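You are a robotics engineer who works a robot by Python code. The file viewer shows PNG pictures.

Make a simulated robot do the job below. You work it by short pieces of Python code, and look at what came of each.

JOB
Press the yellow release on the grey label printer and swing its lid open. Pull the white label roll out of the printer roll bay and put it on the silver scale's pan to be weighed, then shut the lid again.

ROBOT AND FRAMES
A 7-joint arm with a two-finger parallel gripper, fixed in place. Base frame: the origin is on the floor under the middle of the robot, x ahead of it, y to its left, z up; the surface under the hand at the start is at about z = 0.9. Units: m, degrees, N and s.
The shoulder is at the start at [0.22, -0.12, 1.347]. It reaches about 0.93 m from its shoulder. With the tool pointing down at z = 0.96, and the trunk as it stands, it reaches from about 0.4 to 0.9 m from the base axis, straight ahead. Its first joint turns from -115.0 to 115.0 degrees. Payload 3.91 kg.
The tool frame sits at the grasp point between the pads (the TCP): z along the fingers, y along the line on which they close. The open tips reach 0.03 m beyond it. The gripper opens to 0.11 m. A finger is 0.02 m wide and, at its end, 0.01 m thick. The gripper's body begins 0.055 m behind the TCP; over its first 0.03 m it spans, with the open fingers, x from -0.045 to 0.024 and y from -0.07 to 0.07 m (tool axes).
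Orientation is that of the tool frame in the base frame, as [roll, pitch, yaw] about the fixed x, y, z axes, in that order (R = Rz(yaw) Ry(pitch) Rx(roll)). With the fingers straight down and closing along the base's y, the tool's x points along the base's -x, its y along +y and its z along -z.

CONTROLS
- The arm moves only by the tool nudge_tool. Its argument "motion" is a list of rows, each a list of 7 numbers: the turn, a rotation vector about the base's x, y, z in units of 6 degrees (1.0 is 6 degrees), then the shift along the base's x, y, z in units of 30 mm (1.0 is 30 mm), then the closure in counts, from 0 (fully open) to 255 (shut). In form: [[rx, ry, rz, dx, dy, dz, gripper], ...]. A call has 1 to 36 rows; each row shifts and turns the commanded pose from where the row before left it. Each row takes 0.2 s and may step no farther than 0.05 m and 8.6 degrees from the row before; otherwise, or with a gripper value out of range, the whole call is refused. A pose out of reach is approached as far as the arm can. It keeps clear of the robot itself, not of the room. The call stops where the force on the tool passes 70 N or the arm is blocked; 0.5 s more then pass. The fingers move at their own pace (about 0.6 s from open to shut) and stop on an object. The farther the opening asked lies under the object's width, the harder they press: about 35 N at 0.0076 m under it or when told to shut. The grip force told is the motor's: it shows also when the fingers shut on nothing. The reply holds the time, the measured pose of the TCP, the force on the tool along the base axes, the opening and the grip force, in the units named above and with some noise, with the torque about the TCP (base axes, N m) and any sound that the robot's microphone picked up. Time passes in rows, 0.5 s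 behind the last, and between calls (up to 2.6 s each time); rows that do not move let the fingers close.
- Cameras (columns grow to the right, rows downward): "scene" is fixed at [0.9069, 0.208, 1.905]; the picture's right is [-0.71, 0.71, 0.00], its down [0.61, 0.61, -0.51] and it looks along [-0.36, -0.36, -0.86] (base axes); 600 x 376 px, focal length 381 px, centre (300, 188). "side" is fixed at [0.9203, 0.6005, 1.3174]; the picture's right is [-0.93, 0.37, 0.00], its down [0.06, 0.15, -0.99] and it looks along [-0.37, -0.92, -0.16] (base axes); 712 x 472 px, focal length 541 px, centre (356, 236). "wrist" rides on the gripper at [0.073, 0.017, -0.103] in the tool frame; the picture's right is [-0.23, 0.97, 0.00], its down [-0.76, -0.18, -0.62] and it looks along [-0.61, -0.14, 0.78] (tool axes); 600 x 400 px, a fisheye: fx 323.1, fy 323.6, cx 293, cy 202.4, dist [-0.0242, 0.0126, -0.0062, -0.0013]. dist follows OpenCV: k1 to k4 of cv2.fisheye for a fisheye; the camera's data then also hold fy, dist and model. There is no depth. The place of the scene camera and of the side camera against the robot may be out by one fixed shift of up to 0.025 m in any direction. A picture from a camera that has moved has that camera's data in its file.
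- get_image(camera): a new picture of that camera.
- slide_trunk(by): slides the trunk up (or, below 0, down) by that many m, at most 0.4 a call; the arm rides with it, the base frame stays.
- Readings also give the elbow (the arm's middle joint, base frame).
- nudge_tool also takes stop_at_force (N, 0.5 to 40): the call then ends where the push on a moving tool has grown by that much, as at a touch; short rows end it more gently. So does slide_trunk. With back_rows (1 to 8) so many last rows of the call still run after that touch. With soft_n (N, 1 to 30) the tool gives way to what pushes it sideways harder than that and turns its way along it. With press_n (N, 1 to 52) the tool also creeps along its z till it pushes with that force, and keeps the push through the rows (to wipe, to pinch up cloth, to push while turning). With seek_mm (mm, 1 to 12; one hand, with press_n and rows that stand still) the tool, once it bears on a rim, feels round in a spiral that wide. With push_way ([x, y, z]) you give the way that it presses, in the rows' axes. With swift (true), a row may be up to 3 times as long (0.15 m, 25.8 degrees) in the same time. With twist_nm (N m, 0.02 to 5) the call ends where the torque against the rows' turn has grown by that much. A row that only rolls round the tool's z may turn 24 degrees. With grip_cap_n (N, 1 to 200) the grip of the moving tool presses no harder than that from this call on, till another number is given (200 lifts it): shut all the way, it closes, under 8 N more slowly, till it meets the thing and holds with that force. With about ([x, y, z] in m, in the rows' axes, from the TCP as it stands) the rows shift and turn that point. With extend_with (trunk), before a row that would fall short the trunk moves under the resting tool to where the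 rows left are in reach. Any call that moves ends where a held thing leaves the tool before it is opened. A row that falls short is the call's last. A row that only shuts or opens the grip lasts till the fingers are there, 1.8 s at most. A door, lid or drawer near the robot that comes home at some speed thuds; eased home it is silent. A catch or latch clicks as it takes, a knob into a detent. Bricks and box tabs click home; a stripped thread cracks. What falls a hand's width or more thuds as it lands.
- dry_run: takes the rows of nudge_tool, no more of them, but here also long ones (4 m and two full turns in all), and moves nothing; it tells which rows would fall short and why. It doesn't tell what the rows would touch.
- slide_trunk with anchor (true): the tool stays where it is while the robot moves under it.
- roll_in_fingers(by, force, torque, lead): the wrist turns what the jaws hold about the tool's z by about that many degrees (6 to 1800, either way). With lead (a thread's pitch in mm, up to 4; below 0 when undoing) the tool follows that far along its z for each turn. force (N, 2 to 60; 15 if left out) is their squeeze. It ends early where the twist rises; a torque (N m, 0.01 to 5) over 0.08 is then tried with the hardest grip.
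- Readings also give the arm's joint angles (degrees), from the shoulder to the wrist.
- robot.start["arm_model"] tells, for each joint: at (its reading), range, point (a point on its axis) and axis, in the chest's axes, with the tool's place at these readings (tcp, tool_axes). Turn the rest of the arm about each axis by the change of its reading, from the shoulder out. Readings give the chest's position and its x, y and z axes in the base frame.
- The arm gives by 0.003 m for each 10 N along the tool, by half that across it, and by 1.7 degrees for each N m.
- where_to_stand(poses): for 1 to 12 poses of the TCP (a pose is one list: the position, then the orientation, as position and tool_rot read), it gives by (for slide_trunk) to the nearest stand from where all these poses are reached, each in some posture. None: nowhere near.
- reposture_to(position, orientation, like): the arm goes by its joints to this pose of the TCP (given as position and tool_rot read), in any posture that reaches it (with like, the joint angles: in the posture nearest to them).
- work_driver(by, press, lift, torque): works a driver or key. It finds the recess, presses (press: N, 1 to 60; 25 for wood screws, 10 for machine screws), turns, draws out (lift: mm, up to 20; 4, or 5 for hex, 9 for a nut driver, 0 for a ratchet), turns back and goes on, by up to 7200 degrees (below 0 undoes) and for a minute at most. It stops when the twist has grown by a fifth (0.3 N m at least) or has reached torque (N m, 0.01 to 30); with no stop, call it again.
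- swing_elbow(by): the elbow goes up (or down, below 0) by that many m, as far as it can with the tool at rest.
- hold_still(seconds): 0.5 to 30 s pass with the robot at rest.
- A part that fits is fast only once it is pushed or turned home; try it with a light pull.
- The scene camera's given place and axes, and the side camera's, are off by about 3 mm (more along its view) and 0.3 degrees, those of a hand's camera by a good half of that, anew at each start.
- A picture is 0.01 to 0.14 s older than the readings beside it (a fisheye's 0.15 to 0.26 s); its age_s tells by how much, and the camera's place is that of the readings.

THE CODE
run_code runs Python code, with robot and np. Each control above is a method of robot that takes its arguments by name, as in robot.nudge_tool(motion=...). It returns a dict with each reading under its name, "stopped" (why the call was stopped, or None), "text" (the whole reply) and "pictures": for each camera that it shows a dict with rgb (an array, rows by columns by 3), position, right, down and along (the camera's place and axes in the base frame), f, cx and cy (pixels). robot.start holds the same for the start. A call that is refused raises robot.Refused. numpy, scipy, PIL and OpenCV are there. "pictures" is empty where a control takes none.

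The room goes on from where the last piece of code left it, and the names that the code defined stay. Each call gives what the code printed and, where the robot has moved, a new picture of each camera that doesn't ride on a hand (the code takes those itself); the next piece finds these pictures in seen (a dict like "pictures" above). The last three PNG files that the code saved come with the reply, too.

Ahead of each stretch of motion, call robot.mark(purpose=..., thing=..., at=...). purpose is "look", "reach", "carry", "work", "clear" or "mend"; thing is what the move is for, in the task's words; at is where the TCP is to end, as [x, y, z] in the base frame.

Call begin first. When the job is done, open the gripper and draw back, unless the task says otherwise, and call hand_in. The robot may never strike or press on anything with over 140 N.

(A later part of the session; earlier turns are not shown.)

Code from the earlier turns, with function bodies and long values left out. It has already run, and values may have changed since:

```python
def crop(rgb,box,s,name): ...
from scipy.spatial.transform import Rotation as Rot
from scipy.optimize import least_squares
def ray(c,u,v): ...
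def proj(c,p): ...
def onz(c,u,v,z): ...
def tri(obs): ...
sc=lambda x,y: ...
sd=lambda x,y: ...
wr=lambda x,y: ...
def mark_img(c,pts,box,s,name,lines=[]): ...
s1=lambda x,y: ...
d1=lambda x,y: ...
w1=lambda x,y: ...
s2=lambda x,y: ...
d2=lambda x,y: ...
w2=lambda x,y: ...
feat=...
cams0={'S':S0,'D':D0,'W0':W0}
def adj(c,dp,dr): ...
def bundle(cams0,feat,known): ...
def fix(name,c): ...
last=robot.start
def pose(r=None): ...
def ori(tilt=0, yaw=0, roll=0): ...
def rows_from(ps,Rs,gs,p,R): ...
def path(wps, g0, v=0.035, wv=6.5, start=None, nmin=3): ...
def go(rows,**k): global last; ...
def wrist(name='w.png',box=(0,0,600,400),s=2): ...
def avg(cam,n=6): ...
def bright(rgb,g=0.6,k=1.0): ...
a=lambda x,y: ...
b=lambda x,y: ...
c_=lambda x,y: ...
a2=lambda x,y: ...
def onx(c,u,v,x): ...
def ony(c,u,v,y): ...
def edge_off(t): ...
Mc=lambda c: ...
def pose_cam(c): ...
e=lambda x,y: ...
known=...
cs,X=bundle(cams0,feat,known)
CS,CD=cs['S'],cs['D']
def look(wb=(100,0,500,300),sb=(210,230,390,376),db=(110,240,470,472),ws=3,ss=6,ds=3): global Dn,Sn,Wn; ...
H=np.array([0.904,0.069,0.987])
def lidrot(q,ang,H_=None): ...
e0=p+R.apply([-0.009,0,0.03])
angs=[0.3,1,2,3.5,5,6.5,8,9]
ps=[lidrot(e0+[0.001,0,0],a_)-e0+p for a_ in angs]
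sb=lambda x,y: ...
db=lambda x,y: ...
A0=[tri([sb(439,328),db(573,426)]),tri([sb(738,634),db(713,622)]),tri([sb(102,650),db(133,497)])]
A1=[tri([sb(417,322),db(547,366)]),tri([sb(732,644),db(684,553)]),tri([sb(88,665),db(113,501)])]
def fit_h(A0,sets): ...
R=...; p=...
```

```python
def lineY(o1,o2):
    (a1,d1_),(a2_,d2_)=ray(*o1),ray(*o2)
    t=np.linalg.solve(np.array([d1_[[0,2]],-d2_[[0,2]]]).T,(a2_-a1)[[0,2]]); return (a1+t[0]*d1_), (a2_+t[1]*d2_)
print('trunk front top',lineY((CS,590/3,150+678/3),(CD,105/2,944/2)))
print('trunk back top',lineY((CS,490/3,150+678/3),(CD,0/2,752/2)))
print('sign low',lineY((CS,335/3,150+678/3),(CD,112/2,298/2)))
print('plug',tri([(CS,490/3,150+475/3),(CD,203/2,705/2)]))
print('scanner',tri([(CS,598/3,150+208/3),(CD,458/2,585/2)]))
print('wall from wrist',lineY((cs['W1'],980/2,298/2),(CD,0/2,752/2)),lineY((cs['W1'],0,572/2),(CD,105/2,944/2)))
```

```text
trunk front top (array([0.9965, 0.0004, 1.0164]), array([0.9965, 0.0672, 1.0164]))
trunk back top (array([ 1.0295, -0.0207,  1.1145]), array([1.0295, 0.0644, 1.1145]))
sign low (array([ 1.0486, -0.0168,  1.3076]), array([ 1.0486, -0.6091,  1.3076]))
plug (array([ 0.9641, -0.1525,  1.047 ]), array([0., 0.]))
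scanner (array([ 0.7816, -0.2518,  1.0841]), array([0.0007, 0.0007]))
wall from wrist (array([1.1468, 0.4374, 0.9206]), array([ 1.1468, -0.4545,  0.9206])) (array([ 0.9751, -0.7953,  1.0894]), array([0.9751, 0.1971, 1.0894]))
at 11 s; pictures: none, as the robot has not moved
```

```python
H=np.array([0.906,0.069,0.984])
p,R=pose_cam(Wn); e0=p+R.apply([-0.009,0,0.03]); th=9.35
rad=(H-e0)*[1,0,1]; rad/=np.linalg.norm(rad)
pc=p+0.0024*rad
ec0=lidrot(e0+0.0016*rad,-th); print(ec0)
angs=np.array([10.5,13,17,21.5,26,30.5,35,39.5,44,48,50.5,52])
tl=np.interp(angs,[th,52],[50.2,28])
ps=[lidrot(ec0,a_)-edge_off(t) for a_,t in zip(angs,tl)]
robot.mark(purpose='work',thing='lid of the grey label printer',at=list(map(float,ps[-1])))
go(rows_from(ps,[ori(t) for t in tl],[255]*len(ps),pc,R))
cmd=(ps[-1],ori(tl[-1])); print(cmd[0])
look(sb=(170,220,380,376),ss=5,db=(60,200,420,472))
```

```text
[0.7333 0.0684 1.0119]
time_s: 13.3
position: [0.7999, 0.0698, 1.1642]
tool_rot: [-179.9, 28.4, 179.8]
ft_force: [-4.8, -0.2, 9.8]
moment: [0.02, -0.09, -0.01]
width: 0.0
finger_force: 27.3
joint angles: [-33.7, 44.7, -16.9, 100.9, 1.8, 9.4, 22.8]
elbow: [0.4706, 0.035, 1.5923]
joints allow a turn about the tool's z of: [210.0, -260.0]
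trunk travel left (down, up): [-0.922, 0.068]
chest position: [0.2207, -0.0009, 1.3466]
chest axes: [[1.0, 0.0, -0.0005], [0.0, 1.0, 0.0002], [0.0005, -0.0002, 1.0]]
[0.7996 0.0684 1.1595]
now [0.8011 0.07   1.1637] [-179.8407   28.4876  179.8391] edge [0.8233 0.0698 1.1416]
at 13 s; pictures: scene, side, a.png, b.png, c.png
```

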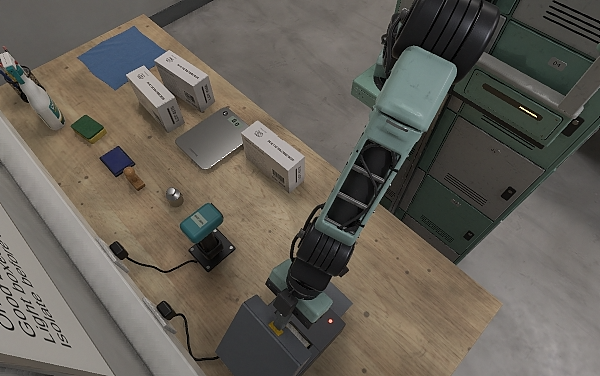

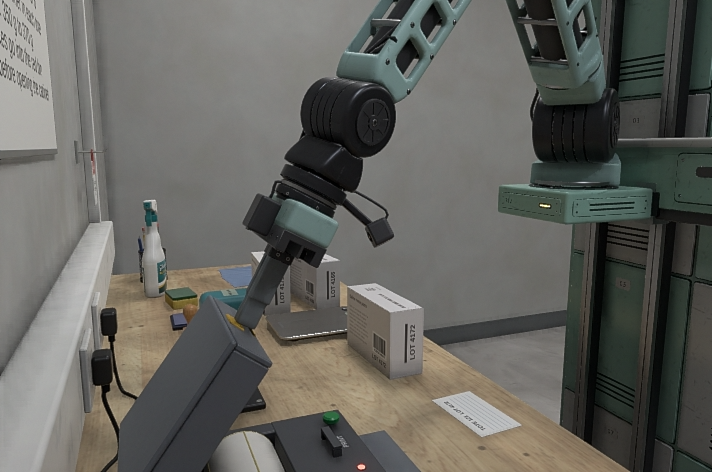

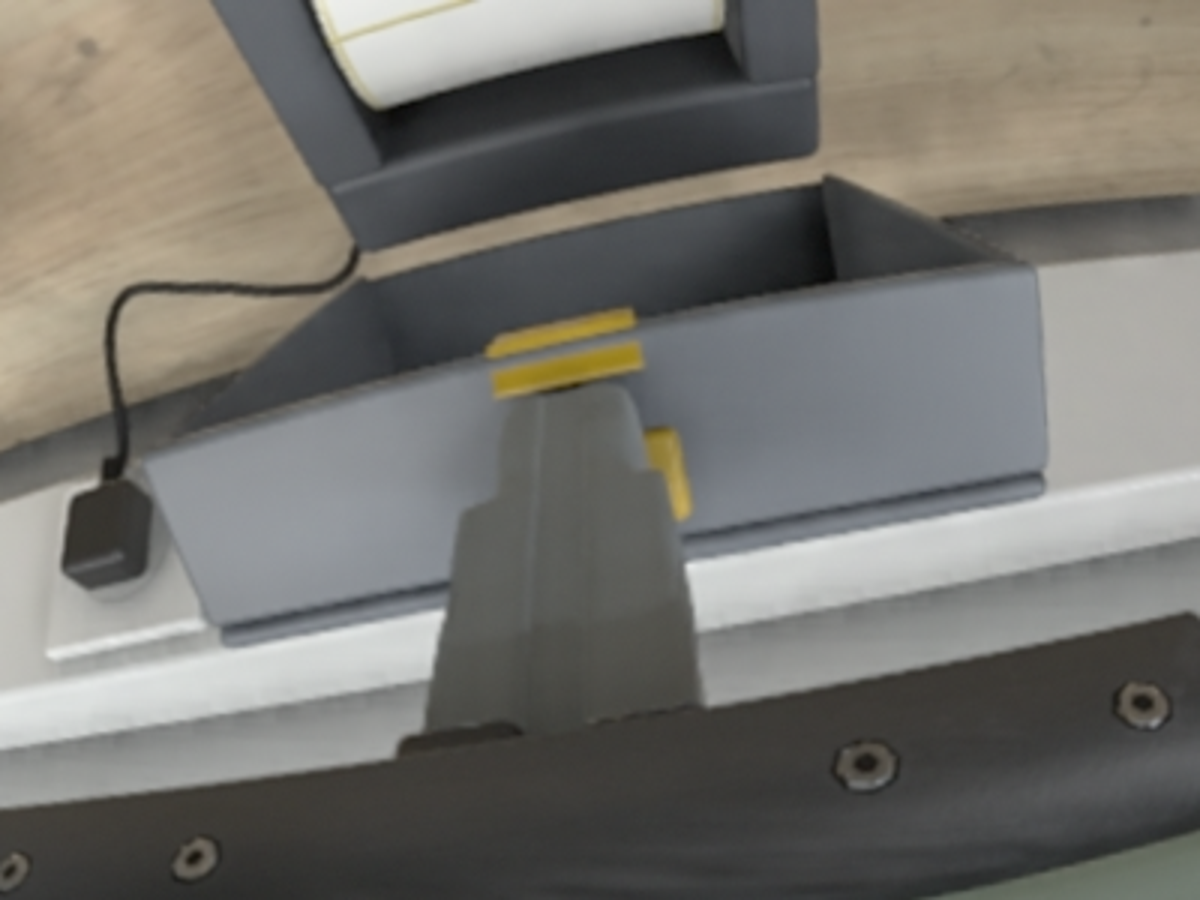

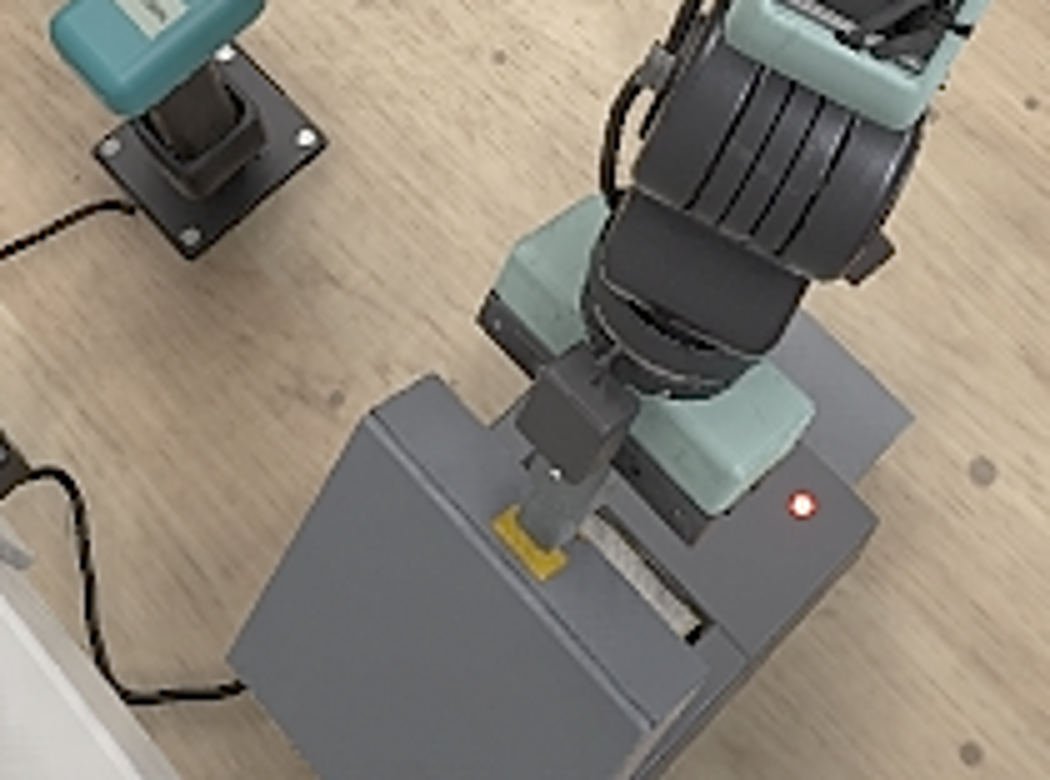

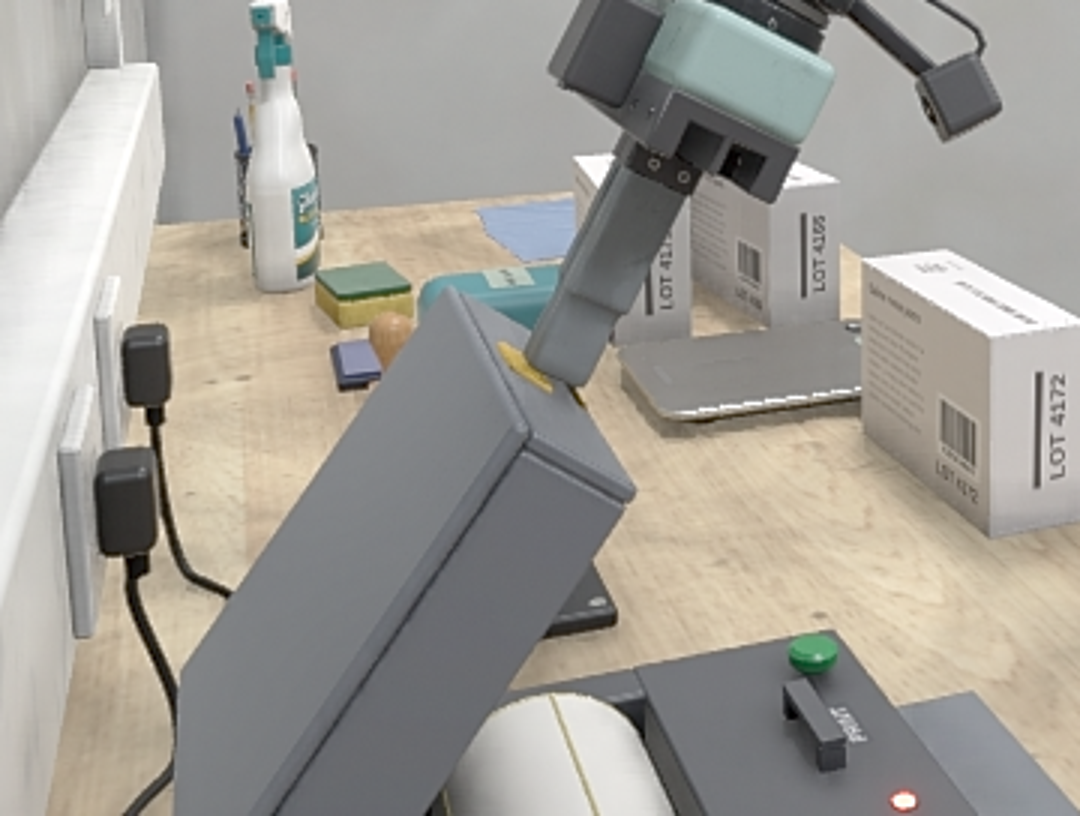

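```python
W3,S3,D3=Wn,Sn,Dn
sb=lambda x,y:(CS,170+x/5,220+y/5); db=lambda x,y:(CD,60+x/3,200+y/3)
A2=[tri([sb(364,414),db(448,287)]),tri([sb(652,733),db(525,430)]),tri([sb(226,659),db(181,668)])]
print(A2); fit_h(A0,[A1,A2])
print('lower front left',tri([sb(708,672),db(634,495)]))
crop(bright(Wn['rgb'],.8,1.),(0,0,600,400),2,'a.png')
```

```text
[(array([ 0.8401, -0.0103,  1.1479]), array([0.0003, 0.0003])), (array([0.8395, 0.1497, 1.1476]), array([0.0003, 0.0003])), (array([ 0.9402, -0.0097,  1.0154]), array([0.0004, 0.0004]))]
[ 0.9088  0.9848  9.3176 53.1078] [-0.561   0.2024 -0.5567  0.2162  0.2394  0.1648 -0.7355  0.3511 -0.0923
  0.6579  0.9364 -1.1669]
lower front left (array([0.808 , 0.1479, 1.1225]), array([0., 0.]))
at 13 s; pictures: a.png
```

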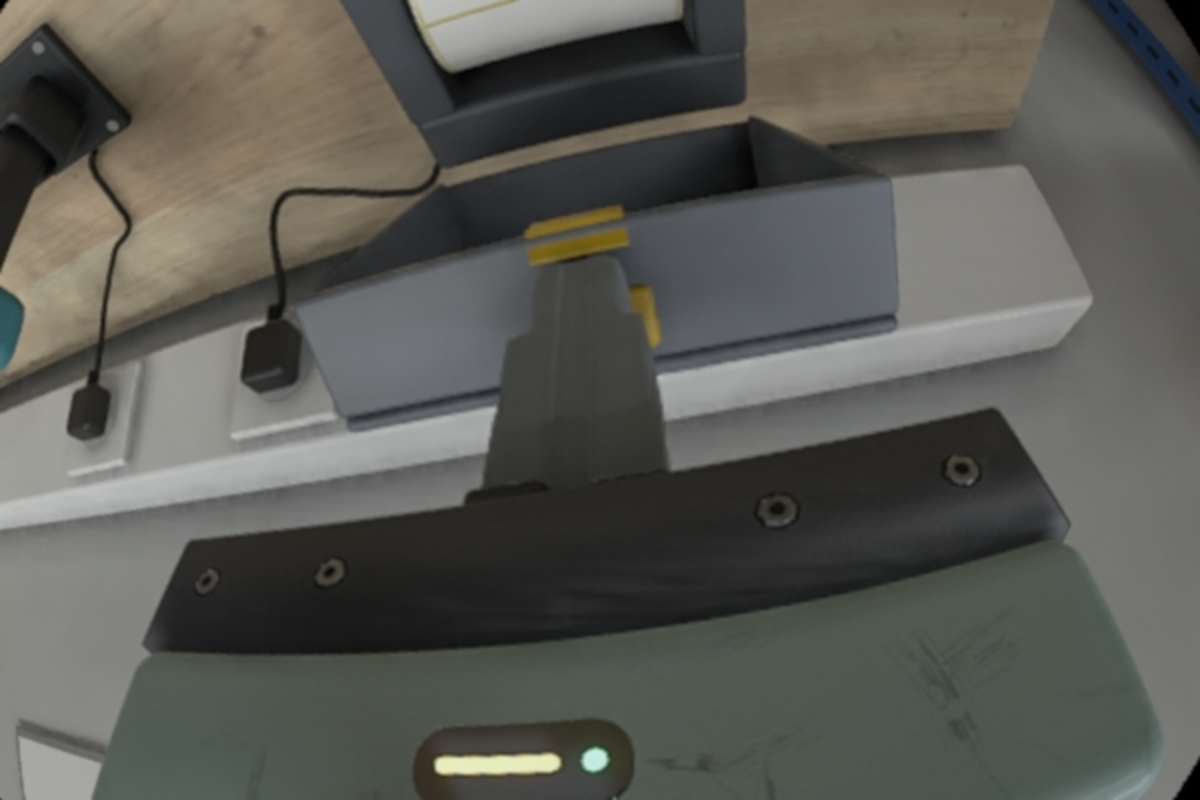

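```python
H=np.array([0.9088,0.069,0.9848]); th=53.1
p,R=pose_cam(Wn); e0=p+R.apply([-0.009,0,0.03])
rad=(H-e0)*[1,0,1]; rad/=np.linalg.norm(rad)
pc=p+0.003*rad
ec0=lidrot(e0+0.0016*rad,-th); print(ec0)
def lidpose(a_,t):
    if a_+t<=90: return lidrot(ec0,a_)-edge_off(t)
    return lidrot(ec0+[0,0,-0.008],a_)-ori(t).apply([-0.001,0,0.03])
angs=np.array([54.5,57.5,62,66.5,71,75.5,80,84,87,89])
angs2=np.array([90.5,92,93.5,95,96.5,98,99.5,101,102.5,104])
tf=lambda a_:np.interp(a_,[th,80,104],[28.4,14,12])
ps=[lidpose(a_,tf(a_)) for a_ in angs]; Rs=[ori(tf(a_)) for a_ in angs]
ps2=[lidpose(a_,tf(a_)) for a_ in angs2]; Rs2=[ori(tf(a_)) for a_ in angs2]
r1=rows_from(ps,Rs,[255]*len(ps),pc,R); r2=rows_from(ps2,Rs2,[255]*len(ps2),ps[-1],Rs[-1])
t=robot.dry_run(motion=r1+r2)['text']; print(t)
if 'every row' in t:
    robot.mark(purpose='work',thing='lid of the grey label printer',at=list(map(float,ps2[-1])))
    go(r1)
    if not last['stopped'] and abs(last['ft_force'][0])<4.5: go(r2,stop_at_force=4)
    look(wb=(0,0,600,400),ws=2,sb=(170,220,380,376),ss=5,db=(40,200,400,472))
```

```text
[0.7337 0.0698 1.0104]
every row is in reach
time_s: 15.7
position: [0.9133, 0.0687, 1.1905]
tool_rot: [179.8, 13.3, -179.9]
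ft_force: [0.7, -0.8, 6.9]
moment: [-0.05, 0.02, 0.0]
width: 0.0
finger_force: 27.1
joint angles: [-19.5, 60.5, -7.3, 55.0, 3.5, 51.8, 14.6]
elbow: [0.5515, -0.0095, 1.4985]
joints allow a turn about the tool's z of: [180.0, -210.0]
trunk travel left (down, up): [-0.922, 0.068]
chest position: [0.2197, -0.0002, 1.346]
chest axes: [[1.0, 0.0, -0.001], [0.0, 1.0, 0.0002], [0.001, -0.0002, 1.0]]
time_s: 18.0
position: [0.9483, 0.0688, 1.1873]
tool_rot: [180.0, 12.6, 180.0]
ft_force: [-1.0, 0.4, 2.5]
moment: [-0.03, -0.02, 0.02]
width: 0.0
finger_force: 27.4
joint angles: [-17.5, 69.8, -7.0, 36.0, 3.7, 62.2, 14.4]
elbow: [0.5728, -0.0129, 1.4446]
joints allow a turn about the tool's z of: [170.0, -200.0]
trunk travel left (down, up): [-0.922, 0.068]
chest position: [0.2199, -0.0002, 1.3457]
chest axes: [[1.0, 0.0, -0.0012], [0.0, 1.0, 0.0002], [0.0012, -0.0002, 1.0]]
stopped in row 9: the force on the tool changed by as much as was asked; the commanded pose now lies on the row's line, as far along as the tool got
now [0.9491 0.0692 1.1879] [179.7933  12.5229 179.993 ] edge [0.9644 0.0693 1.1606]
at 18 s; pictures: scene, side, a.png, b.png, c.png
```

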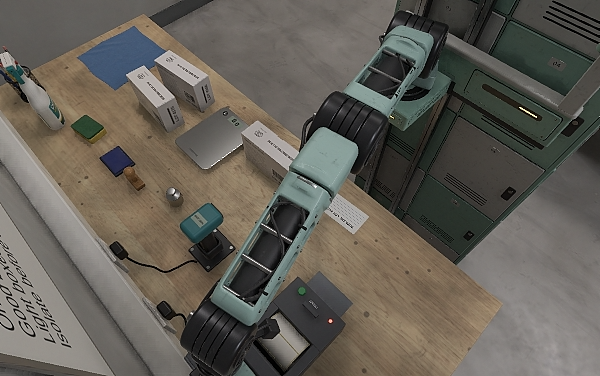

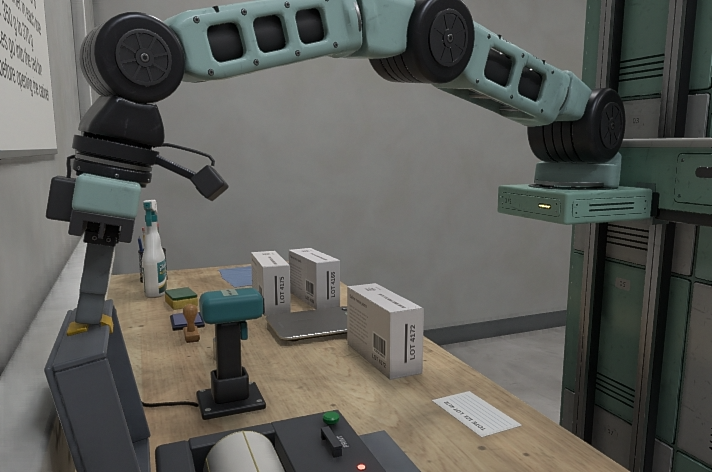

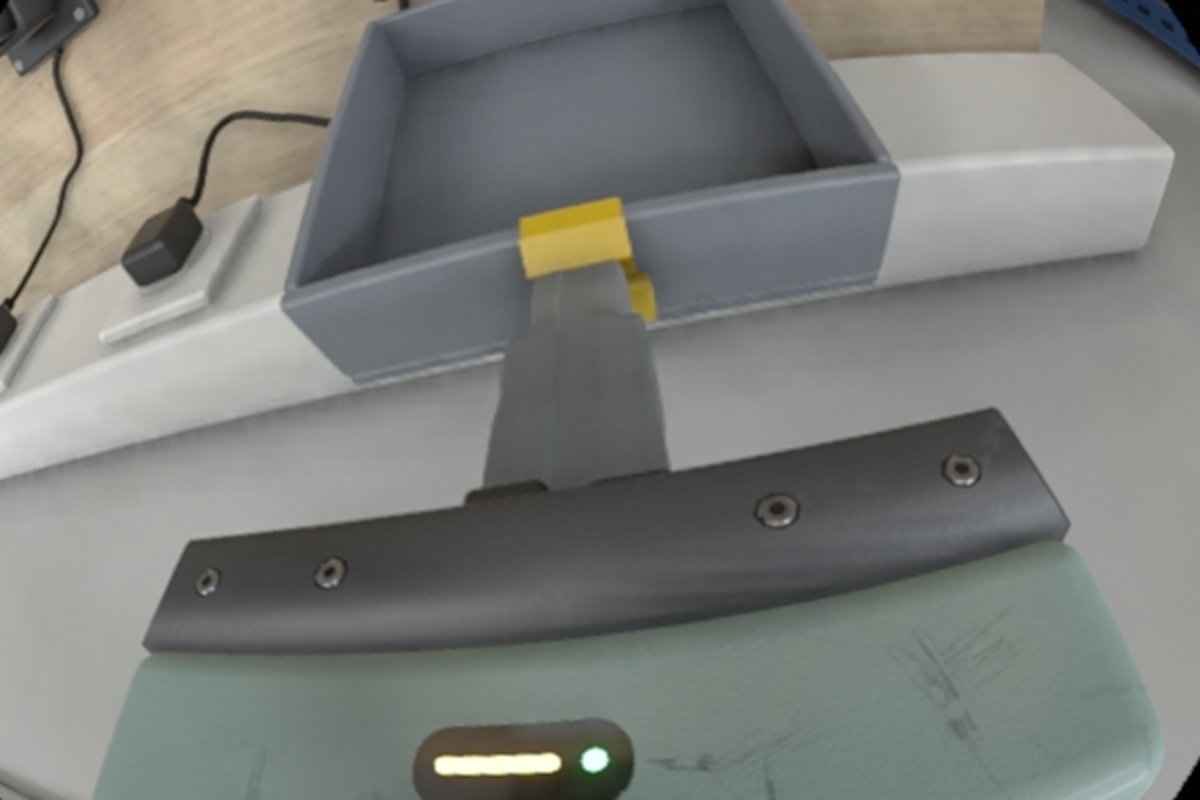

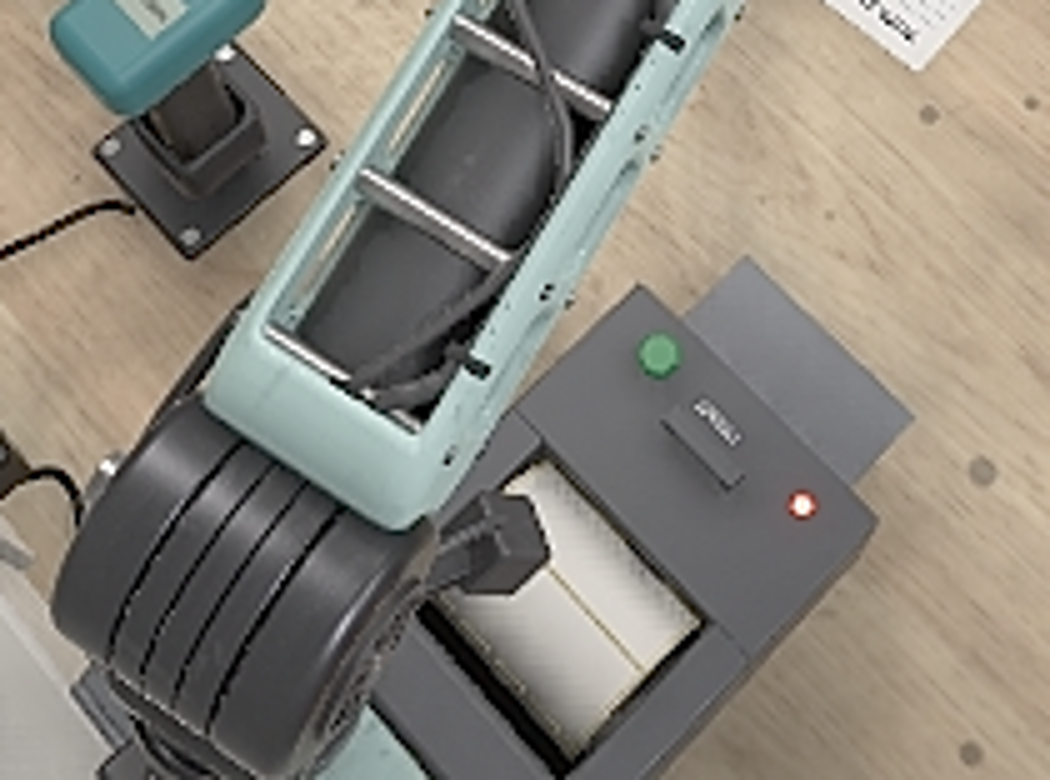

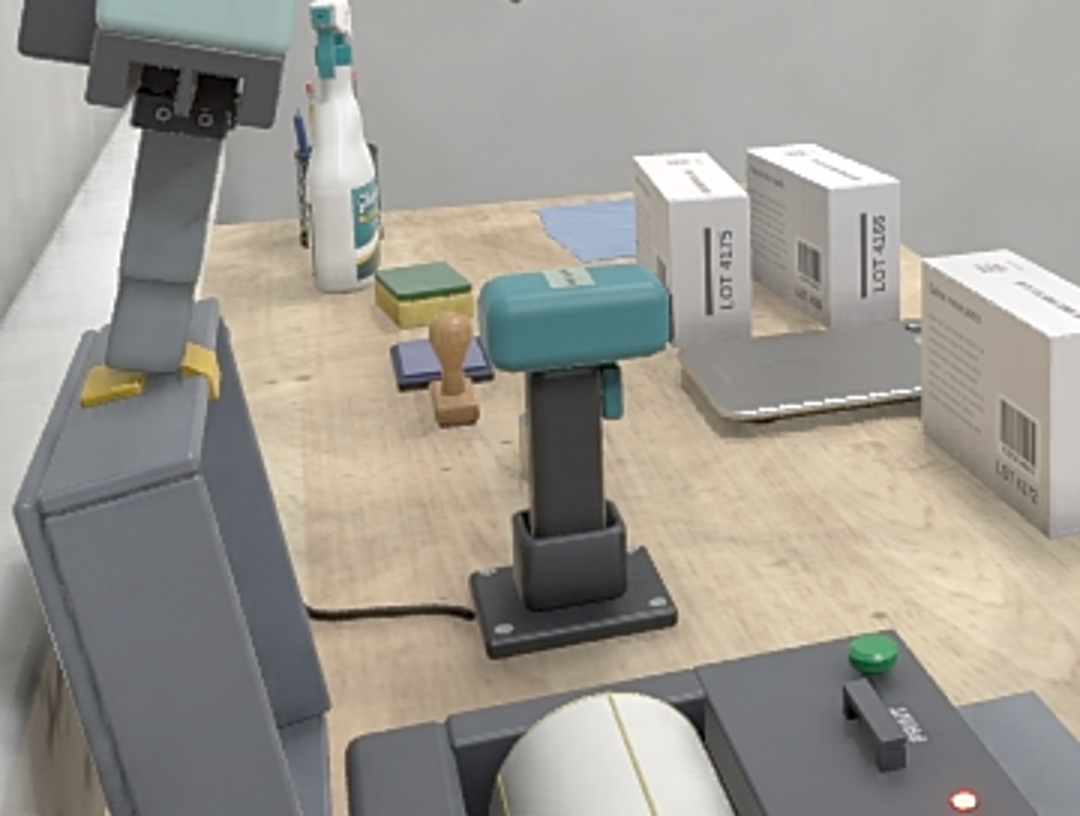

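```python
W4,S4,D4=Wn,avg('scene',10),avg('side',10)
crop(bright(S4['rgb'],.7,1.3),(240,290,340,376),11,'a.png')
crop(bright(D4['rgb'],.7,1.3),(140,410,310,472),7,'b.png')
crop(bright(W3['rgb'],.7,1.0),(160,0,400,110),5,'c.png')
q=ony(CD,40+20/3,200+510/3,0.149); print(q)
for a_ in(98,100,102,104): print(a_,lidrot(A0[1][0],a_))
```

```text
[0.9803 0.149  1.146 ]
98 [0.975  0.1478 1.1496]
100 [0.9807 0.1478 1.1472]
102 [0.9863 0.1478 1.1446]
104 [0.9919 0.1478 1.1418]
at 18 s; pictures: a.png, b.png, c.png
```

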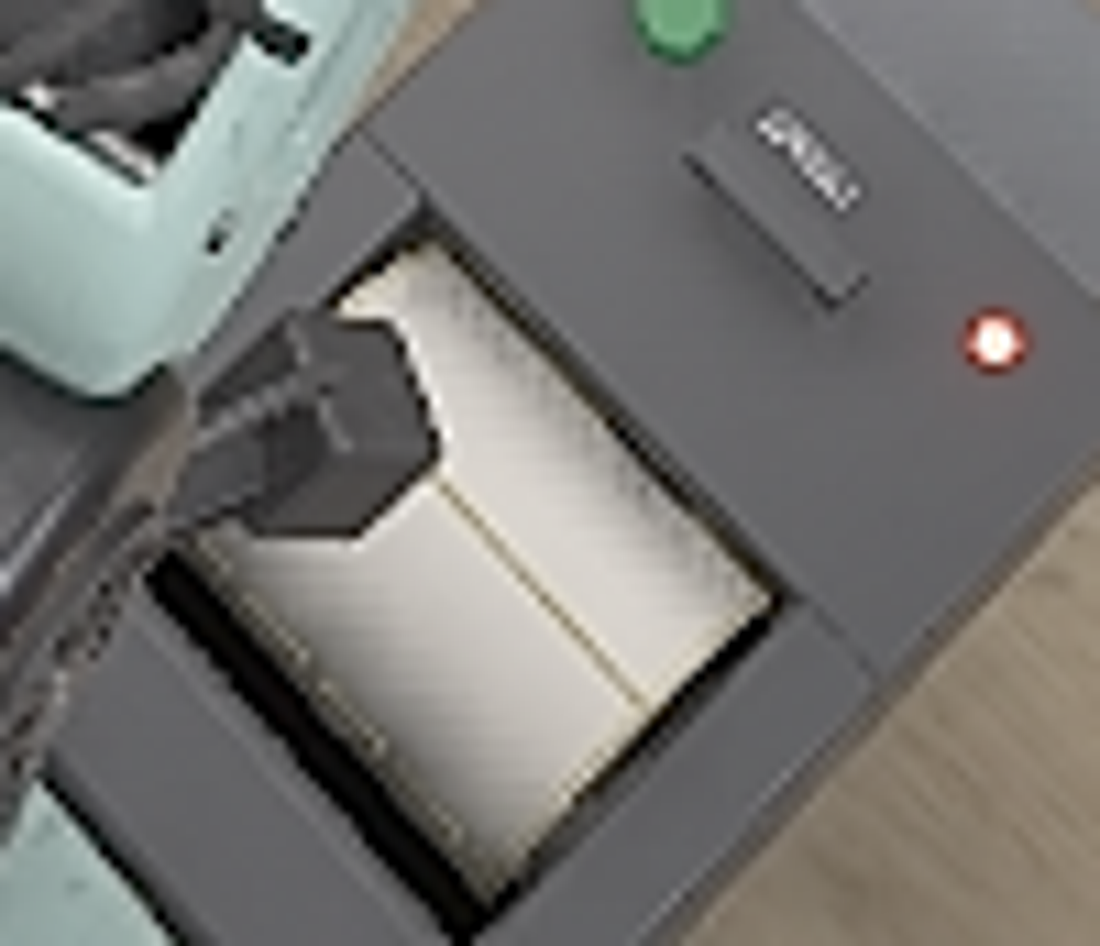

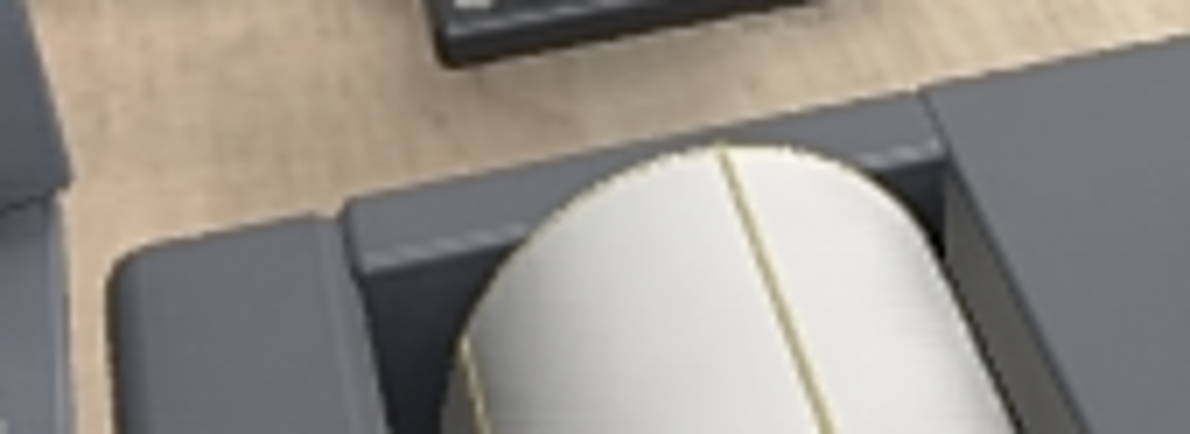

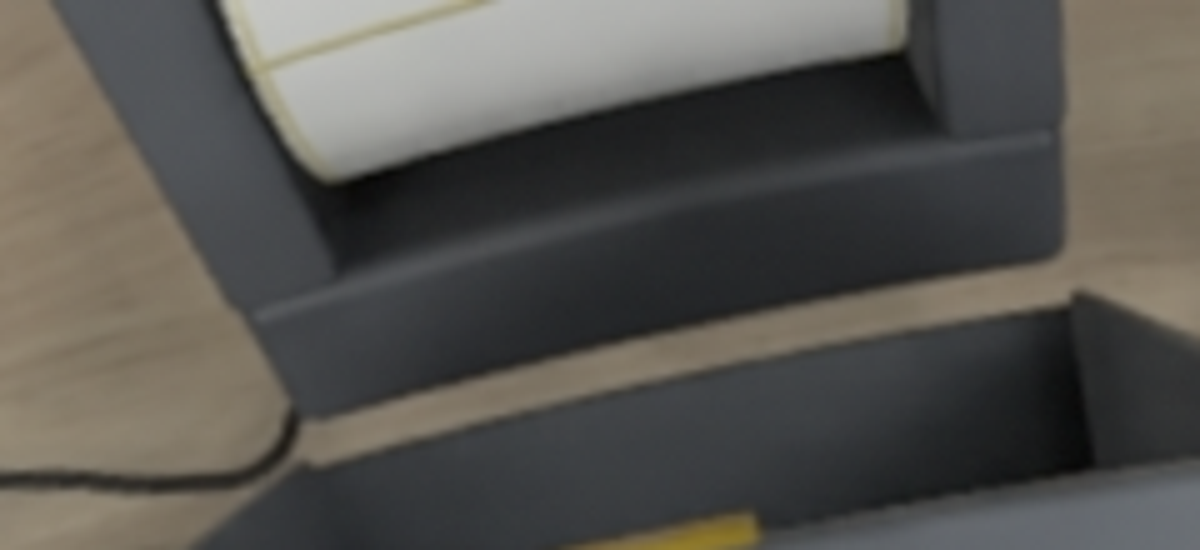

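```python
sa=lambda x,y:(CS,240+x/11,290+y/11); da=lambda x,y:(CD,140+x/7,410+y/7)
print('bay FR',tri([sa(424,192),da(944,147)]))
print('deck seam',tri([sa(362,128),da(918,91)]))
zd=0.982
for n,uv in {'FR':(424,192),'FL':(793,594),'BL':(462,945),'BR':(140,573),'rear':(45,770)}.items(): print(n,onz(*sa(*uv),zd))
for n,uv in {'FR':(944,147),'BR':(360,268),'rear':(112,270)}.items(): print('side',n,onz(*da(*uv),zd))
# roll fit
rim=[da(*q) for q in[(447,395),(463,340),(520,250),(600,183),(660,156),(722,144),(800,153),(870,183),(915,228)]]
sil=[sa(447,250),sa(772,592),sa(600,408),sa(480,905),sa(190,545),sa(340,730),da(1015,430),da(975,345),(W3,160+340/5,183/5),(W3,160+900/5,52/5),(W3,160+600/5,110/5)]
def r(x):
    out=[]
    for o in rim:
        q=ony(*o,x[3]); out.append(np.hypot(q[0]-x[0],q[2]-x[1])-x[2])
    for o in sil:
        a_,d=ray(*o); d2_=d[[0,2]]/np.linalg.norm(d[[0,2]]); v=x[:2]-a_[[0,2]]
        out.append(abs(v[0]*d2_[1]-v[1]*d2_[0])-x[2])
    return np.array(out)*1000
s=least_squares(r,[.82,.96,.042,.02],x_scale=.001); print(s.x,s.fun)
def oncyl(o,x):
    a_,d=ray(*o); v=a_[[0,2]]-x[:2]; d2_=d[[0,2]]
    t=np.roots([d2_@d2_,2*v@d2_,v@v-x[2]**2]).real.min(); return a_+t*d
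print(oncyl(sa(650,715),s.x),oncyl(sa(335,305),s.x),oncyl(da(722,146),s.x),oncyl(da(828,432),s.x),oncyl((W3,160+252/5,72/5),s.x),oncyl((W3,160+908/5,5/5),s.x))
```

```text
bay FR (array([0.7743, 0.0106, 0.9814]), array([0.0003, 0.0003]))
deck seam (array([ 0.7744, -0.0087,  0.9818]), array([0.0001, 0.0001]))
FR [0.774  0.0108 0.982 ]
FL [0.7756 0.1235 0.982 ]
BL [0.8686 0.1228 0.982 ]
BR [0.8683 0.0259 0.982 ]
rear [0.9065 0.0406 0.982 ]
side FR [0.7749 0.0117 0.982 ]
side BR [0.8697 0.0133 0.982 ]
side rear [ 0.9062 -0.0008  0.982 ]
[0.8176 0.9553 0.0411 0.0229] [ 0.23    0.0905  0.0451  0.4167  0.4354  0.1699 -0.7495 -0.888  -1.0639
  0.6683  1.162   1.3338  1.3429 -2.4956 -0.6282 -0.7144 -0.7549  0.827
  0.4026  0.1704]
[0.814  0.1204 0.9963] [0.8049 0.0173 0.9945] [0.8138 0.0232 0.9963] [0.8144 0.1069 0.9963] [0.8138 0.0202 0.9963] [0.8325 0.1213 0.9936]
at 18 s; pictures: none, as the robot has not moved
```

```python
p,R=pose_cam(Wn)
T=np.array([0.817,0.0695,1.05])
robot.mark(purpose='reach',thing='white label roll',at=list(map(float,T)))
rows=path([([0.943,0.069,1.206],ori(12),255),([0.89,0.069,1.203],ori(9),200),([0.83,0.0693,1.14],ori(3),0),(T,ori(0),0)],255,v=0.022,start=(p,R))
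print(len(rows)); print(np.cumsum(np.array(rows)[:,3:6],0)*.03+p)
go(rows); cmd=(T,ori(0))
look(wb=(100,0,500,220),ws=3,sb=(200,250,380,376),ss=6,db=(100,300,400,472),ds=4)
```

```text
14
[[0.9476 0.0691 1.1968]
 [0.9421 0.069  1.206 ]
 [0.9236 0.069  1.2054]
 [0.8993 0.069  1.2039]
 [0.8805 0.069  1.2004]
 [0.8628 0.0691 1.1886]
 [0.8467 0.0692 1.1712]
 [0.8346 0.0693 1.1518]
 [0.8282 0.0693 1.1336]
 [0.8238 0.0694 1.1148]
 [0.8202 0.0694 1.0945]
 [0.8179 0.0695 1.0729]
 [0.8171 0.0695 1.0578]
 [0.817  0.0695 1.05  ]]
time_s: 21.2
position: [0.814, 0.0696, 1.0495]
tool_rot: [-180.0, -0.1, -179.9]
ft_force: [0.6, 0.3, 0.1]
moment: [-0.02, -0.02, -0.03]
width: 0.1098
finger_force: 0.0
joint angles: [-20.0, 65.1, -4.1, 71.3, 5.2, 43.9, 14.5]
elbow: [0.5611, 0.0016, 1.4721]
joints allow a turn about the tool's z of: [190.0, -220.0]
trunk travel left (down, up): [-0.922, 0.068]
chest position: [0.22, -0.0002, 1.3459]
chest axes: [[1.0, 0.0, -0.0012], [0.0, 1.0, 0.0002], [0.0012, -0.0002, 1.0]]
now [0.8154 0.0683 1.0499] [-179.799    -0.1597 -179.9136] edge [0.8243 0.0683 1.0199]
at 21 s; pictures: scene, side, a.png, b.png, c.png
```

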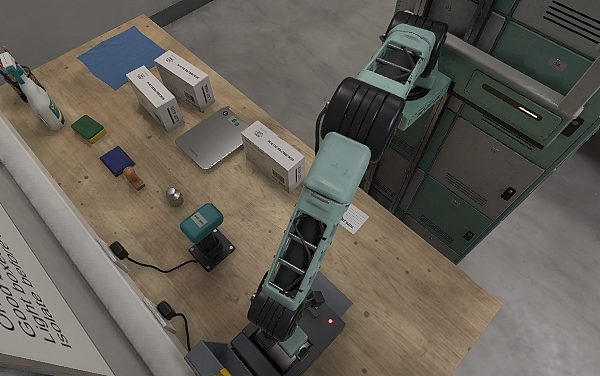

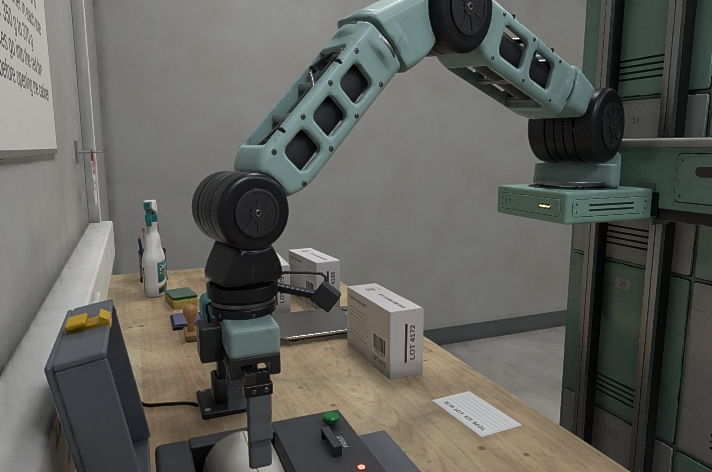

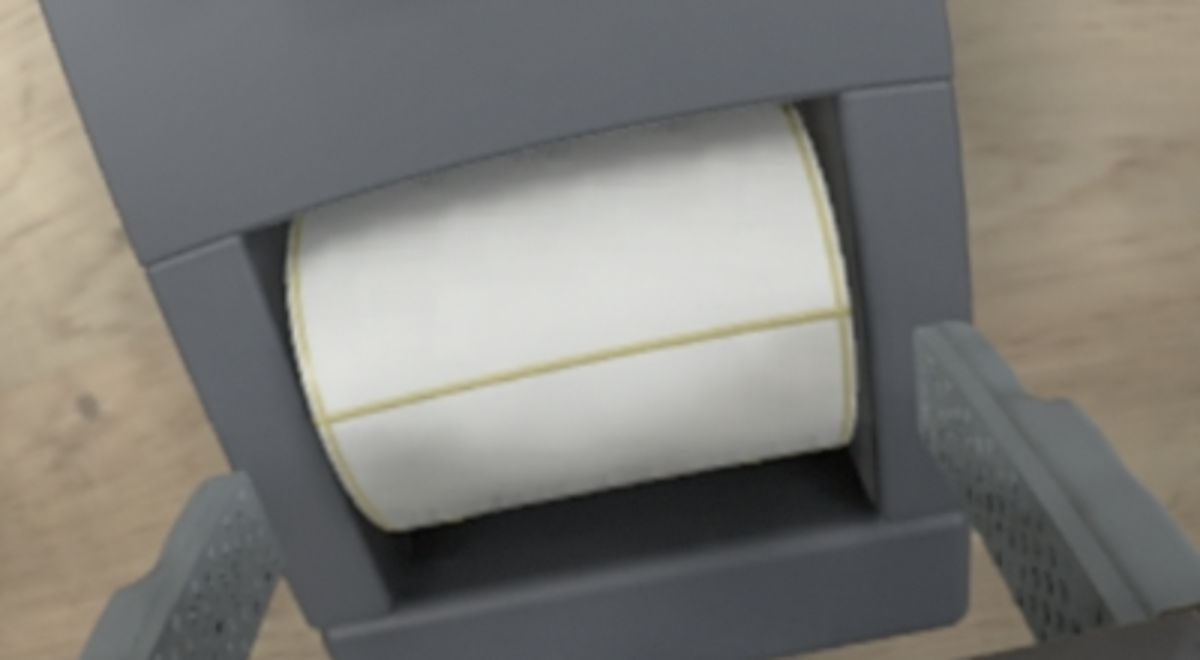

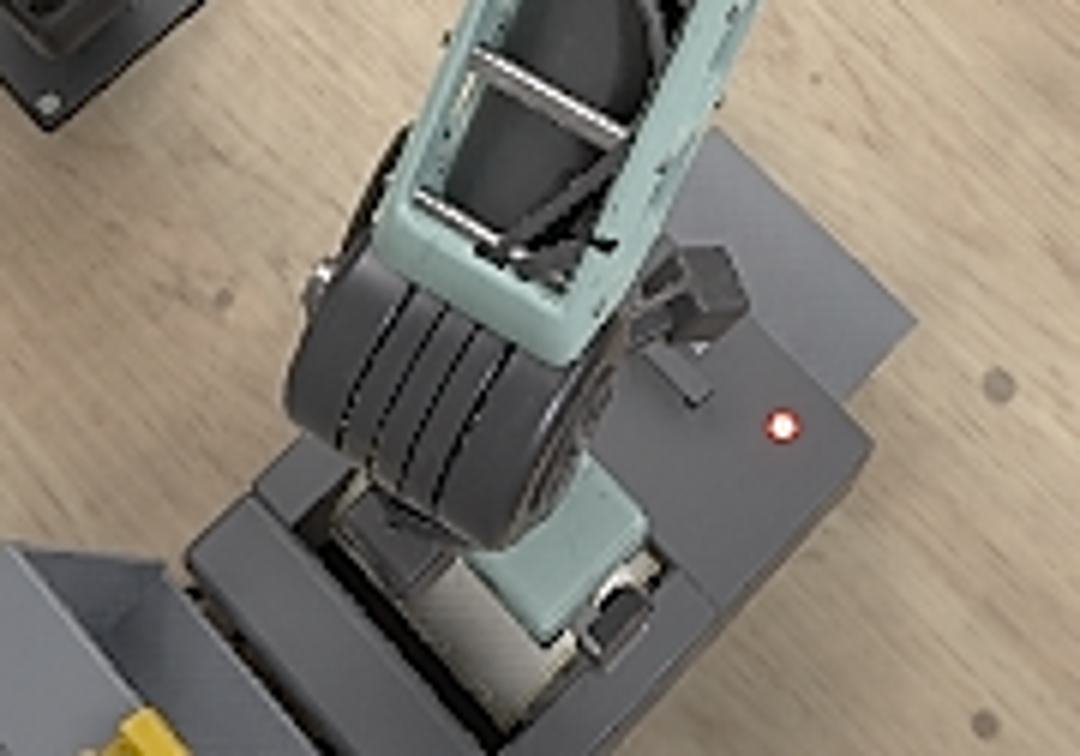

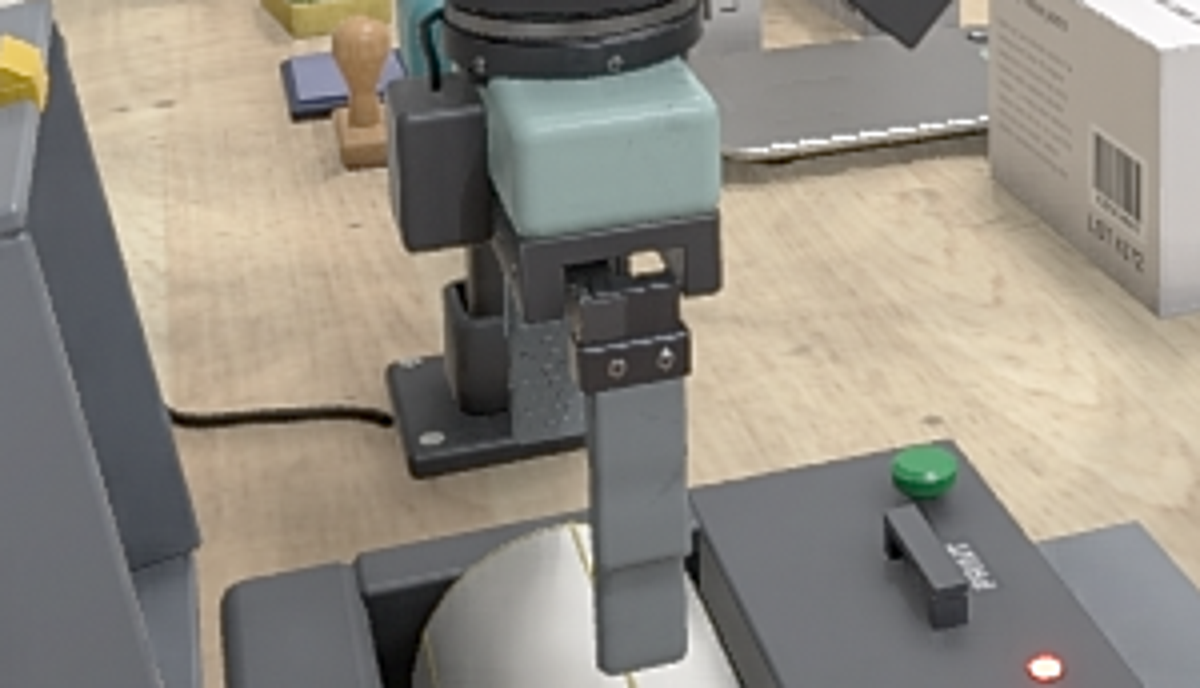

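```python
W5=avg('wrist',10); p,R=pose_cam(W5); print(p,R.as_euler('xyz',degrees=True))
cams0['W5']=W5; cams0['W3']=W3
f5=lambda x,y:('W5',100+x/3,y/3); sa_=lambda x,y:('S',240+x/11,290+y/11); da_=lambda x,y:('D',140+x/7,410+y/7); f3=lambda x,y:('W3',160+x/5,y/5)
feat['bayFR']=[sa_(424,192),da_(944,147),f5(241,234)]
feat['seamR']=[sa_(362,128),da_(918,91),f5(146,267)]
feat['bayFL']=[sa_(793,594),f5(838,93)]
feat['seamL']=[sa_(880,680),f5(950,80)]
feat['bayBR']=[da_(360,268),f5(392,609),f3(336,272)]
feat['bayBL']=[sa_(462,945),f5(880,518),f3(948,135)]
feat['lineR']=[da_(721,143),f5(317,422),f3(250,72)]
feat['lineL']=[sa_(652,717),f5(851,312)]
cs,X=bundle(cams0,feat,known)
for k in list(X)[-8:]: print(k,X[k])
for nm,c in(('raw',W5),('adj',cs['W5'])):
    print(nm,[onz(c,*f5(*uv)[1:],0.9965) for uv in[(317,422),(851,312)]],[onz(c,*f5(*uv)[1:],0.982) for uv in[(241,234),(838,93),(392,609),(880,518)]])
    print(' tips',[onz(c,*f5(*uv)[1:],p[2]-0.03) for uv in[(245,472),(282,565),(915,328),(920,440)]])
```

```text
[0.8154 0.0683 1.0499] [-179.799    -0.1597 -179.9136]
cost 46.74882236669491 [-0.0119 -0.0042 -0.0029  0.0012  0.0012  0.0009  0.0006  0.0031  0.0056
 -0.0014 -0.0013 -0.001   0.0006  0.0005 -0.0019  0.0013  0.0019 -0.0043
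  0.0001 -0.0045  0.0031]
bayFR [0.7738 0.0122 0.9829]
seamR [ 0.7736 -0.0101  0.9821]
bayFL [0.7736 0.1258 0.9836]
seamL [0.7738 0.1483 0.9814]
bayBR [0.8685 0.0114 0.9817]
bayBL [0.8672 0.1253 0.9836]
lineR [0.8121 0.018  0.9948]
lineL [0.8132 0.1209 0.9925]
raw [array([0.8104, 0.0195, 0.9965]), array([0.8103, 0.1182, 0.9965])] [array([0.7744, 0.0128, 0.982 ]), array([0.7737, 0.1242, 0.982 ]), array([0.8661, 0.0126, 0.982 ]), array([0.8655, 0.1238, 0.982 ])]
 tips [array([0.8057, 0.0138, 1.0199]), array([0.825 , 0.0126, 1.0199]), array([0.8045, 0.1232, 1.0199]), array([0.8244, 0.123 , 1.0199])]
adj [array([0.8111, 0.0184, 0.9965]), array([0.8115, 0.12  , 0.9965])] [array([0.7739, 0.0119, 0.982 ]), array([0.7738, 0.1262, 0.982 ]), array([0.8681, 0.0112, 0.982 ]), array([0.8679, 0.1254, 0.982 ])]
 tips [array([0.8066, 0.0122, 1.0199]), array([0.8266, 0.0109, 1.0199]), array([0.8058, 0.1254, 1.0199]), array([0.8264, 0.1251, 1.0199])]
at 21 s; pictures: none, as the robot has not moved
```

```python
T=np.array([0.8163,0.069,1.013])
robot.mark(purpose='reach',thing='white label roll',at=list(map(float,T)))
fr=np.array([.13,.26,.39,.52,.65,.78,.88,.95,1]); fx=np.minimum(1,fr*2.5)
ps=[p+(T-p)*[b_,b_,a_] for a_,b_ in zip(fr,fx)]
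go(rows_from(ps,[R]*9,[0]*9,p,R),stop_at_force=5)
if last['position'][2]<1.018:
    go([[0,0,0,0,0,0,255]])
look(wb=(100,0,500,220),ws=3,sb=(200,250,380,376),ss=6,db=(100,300,400,472),ds=4)
```

```text
time_s: 23.3
position: [0.8159, 0.0712, 1.0144]
tool_rot: [179.9, 0.0, -179.9]
ft_force: [-0.9, -0.9, 5.1]
moment: [0.21, 0.07, 0.03]
width: 0.1097
finger_force: 0.1
joint angles: [-19.9, 69.3, -3.9, 68.8, 5.3, 42.1, 14.5]
elbow: [0.5682, 0.0042, 1.4466]
joints allow a turn about the tool's z of: [190.0, -220.0]
trunk travel left (down, up): [-0.922, 0.068]
chest position: [0.2198, -0.0002, 1.346]
chest axes: [[1.0, 0.0, -0.0011], [0.0, 1.0, 0.0002], [0.0011, -0.0002, 1.0]]
time_s: 24.5
position: [0.8163, 0.0714, 1.0144]
tool_rot: [179.9, 0.0, -179.9]
ft_force: [-0.8, -0.2, 4.5]
mean force: [-0.69, 0.0, 4.84]
moment: [-0.03, 0.01, 0.0]
width: 0.1015
finger_force: 35.0
joint angles: [-19.9, 69.3, -3.8, 68.6, 5.3, 42.2, 14.5]
elbow: [0.5651, 0.0034, 1.4457]
joints allow a turn about the tool's z of: [190.0, -220.0]
trunk travel left (down, up): [-0.922, 0.068]
chest position: [0.2197, -0.0002, 1.3459]
chest axes: [[1.0, 0.0, -0.001], [0.0, 1.0, 0.0002], [0.001, -0.0002, 1.0]]
now [0.8171 0.0712 1.0157] [-179.9947   -0.0049 -179.9363] edge [0.8261 0.0712 0.9857]
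at 25 s; pictures: scene, side, a.png, b.png, c.png
```

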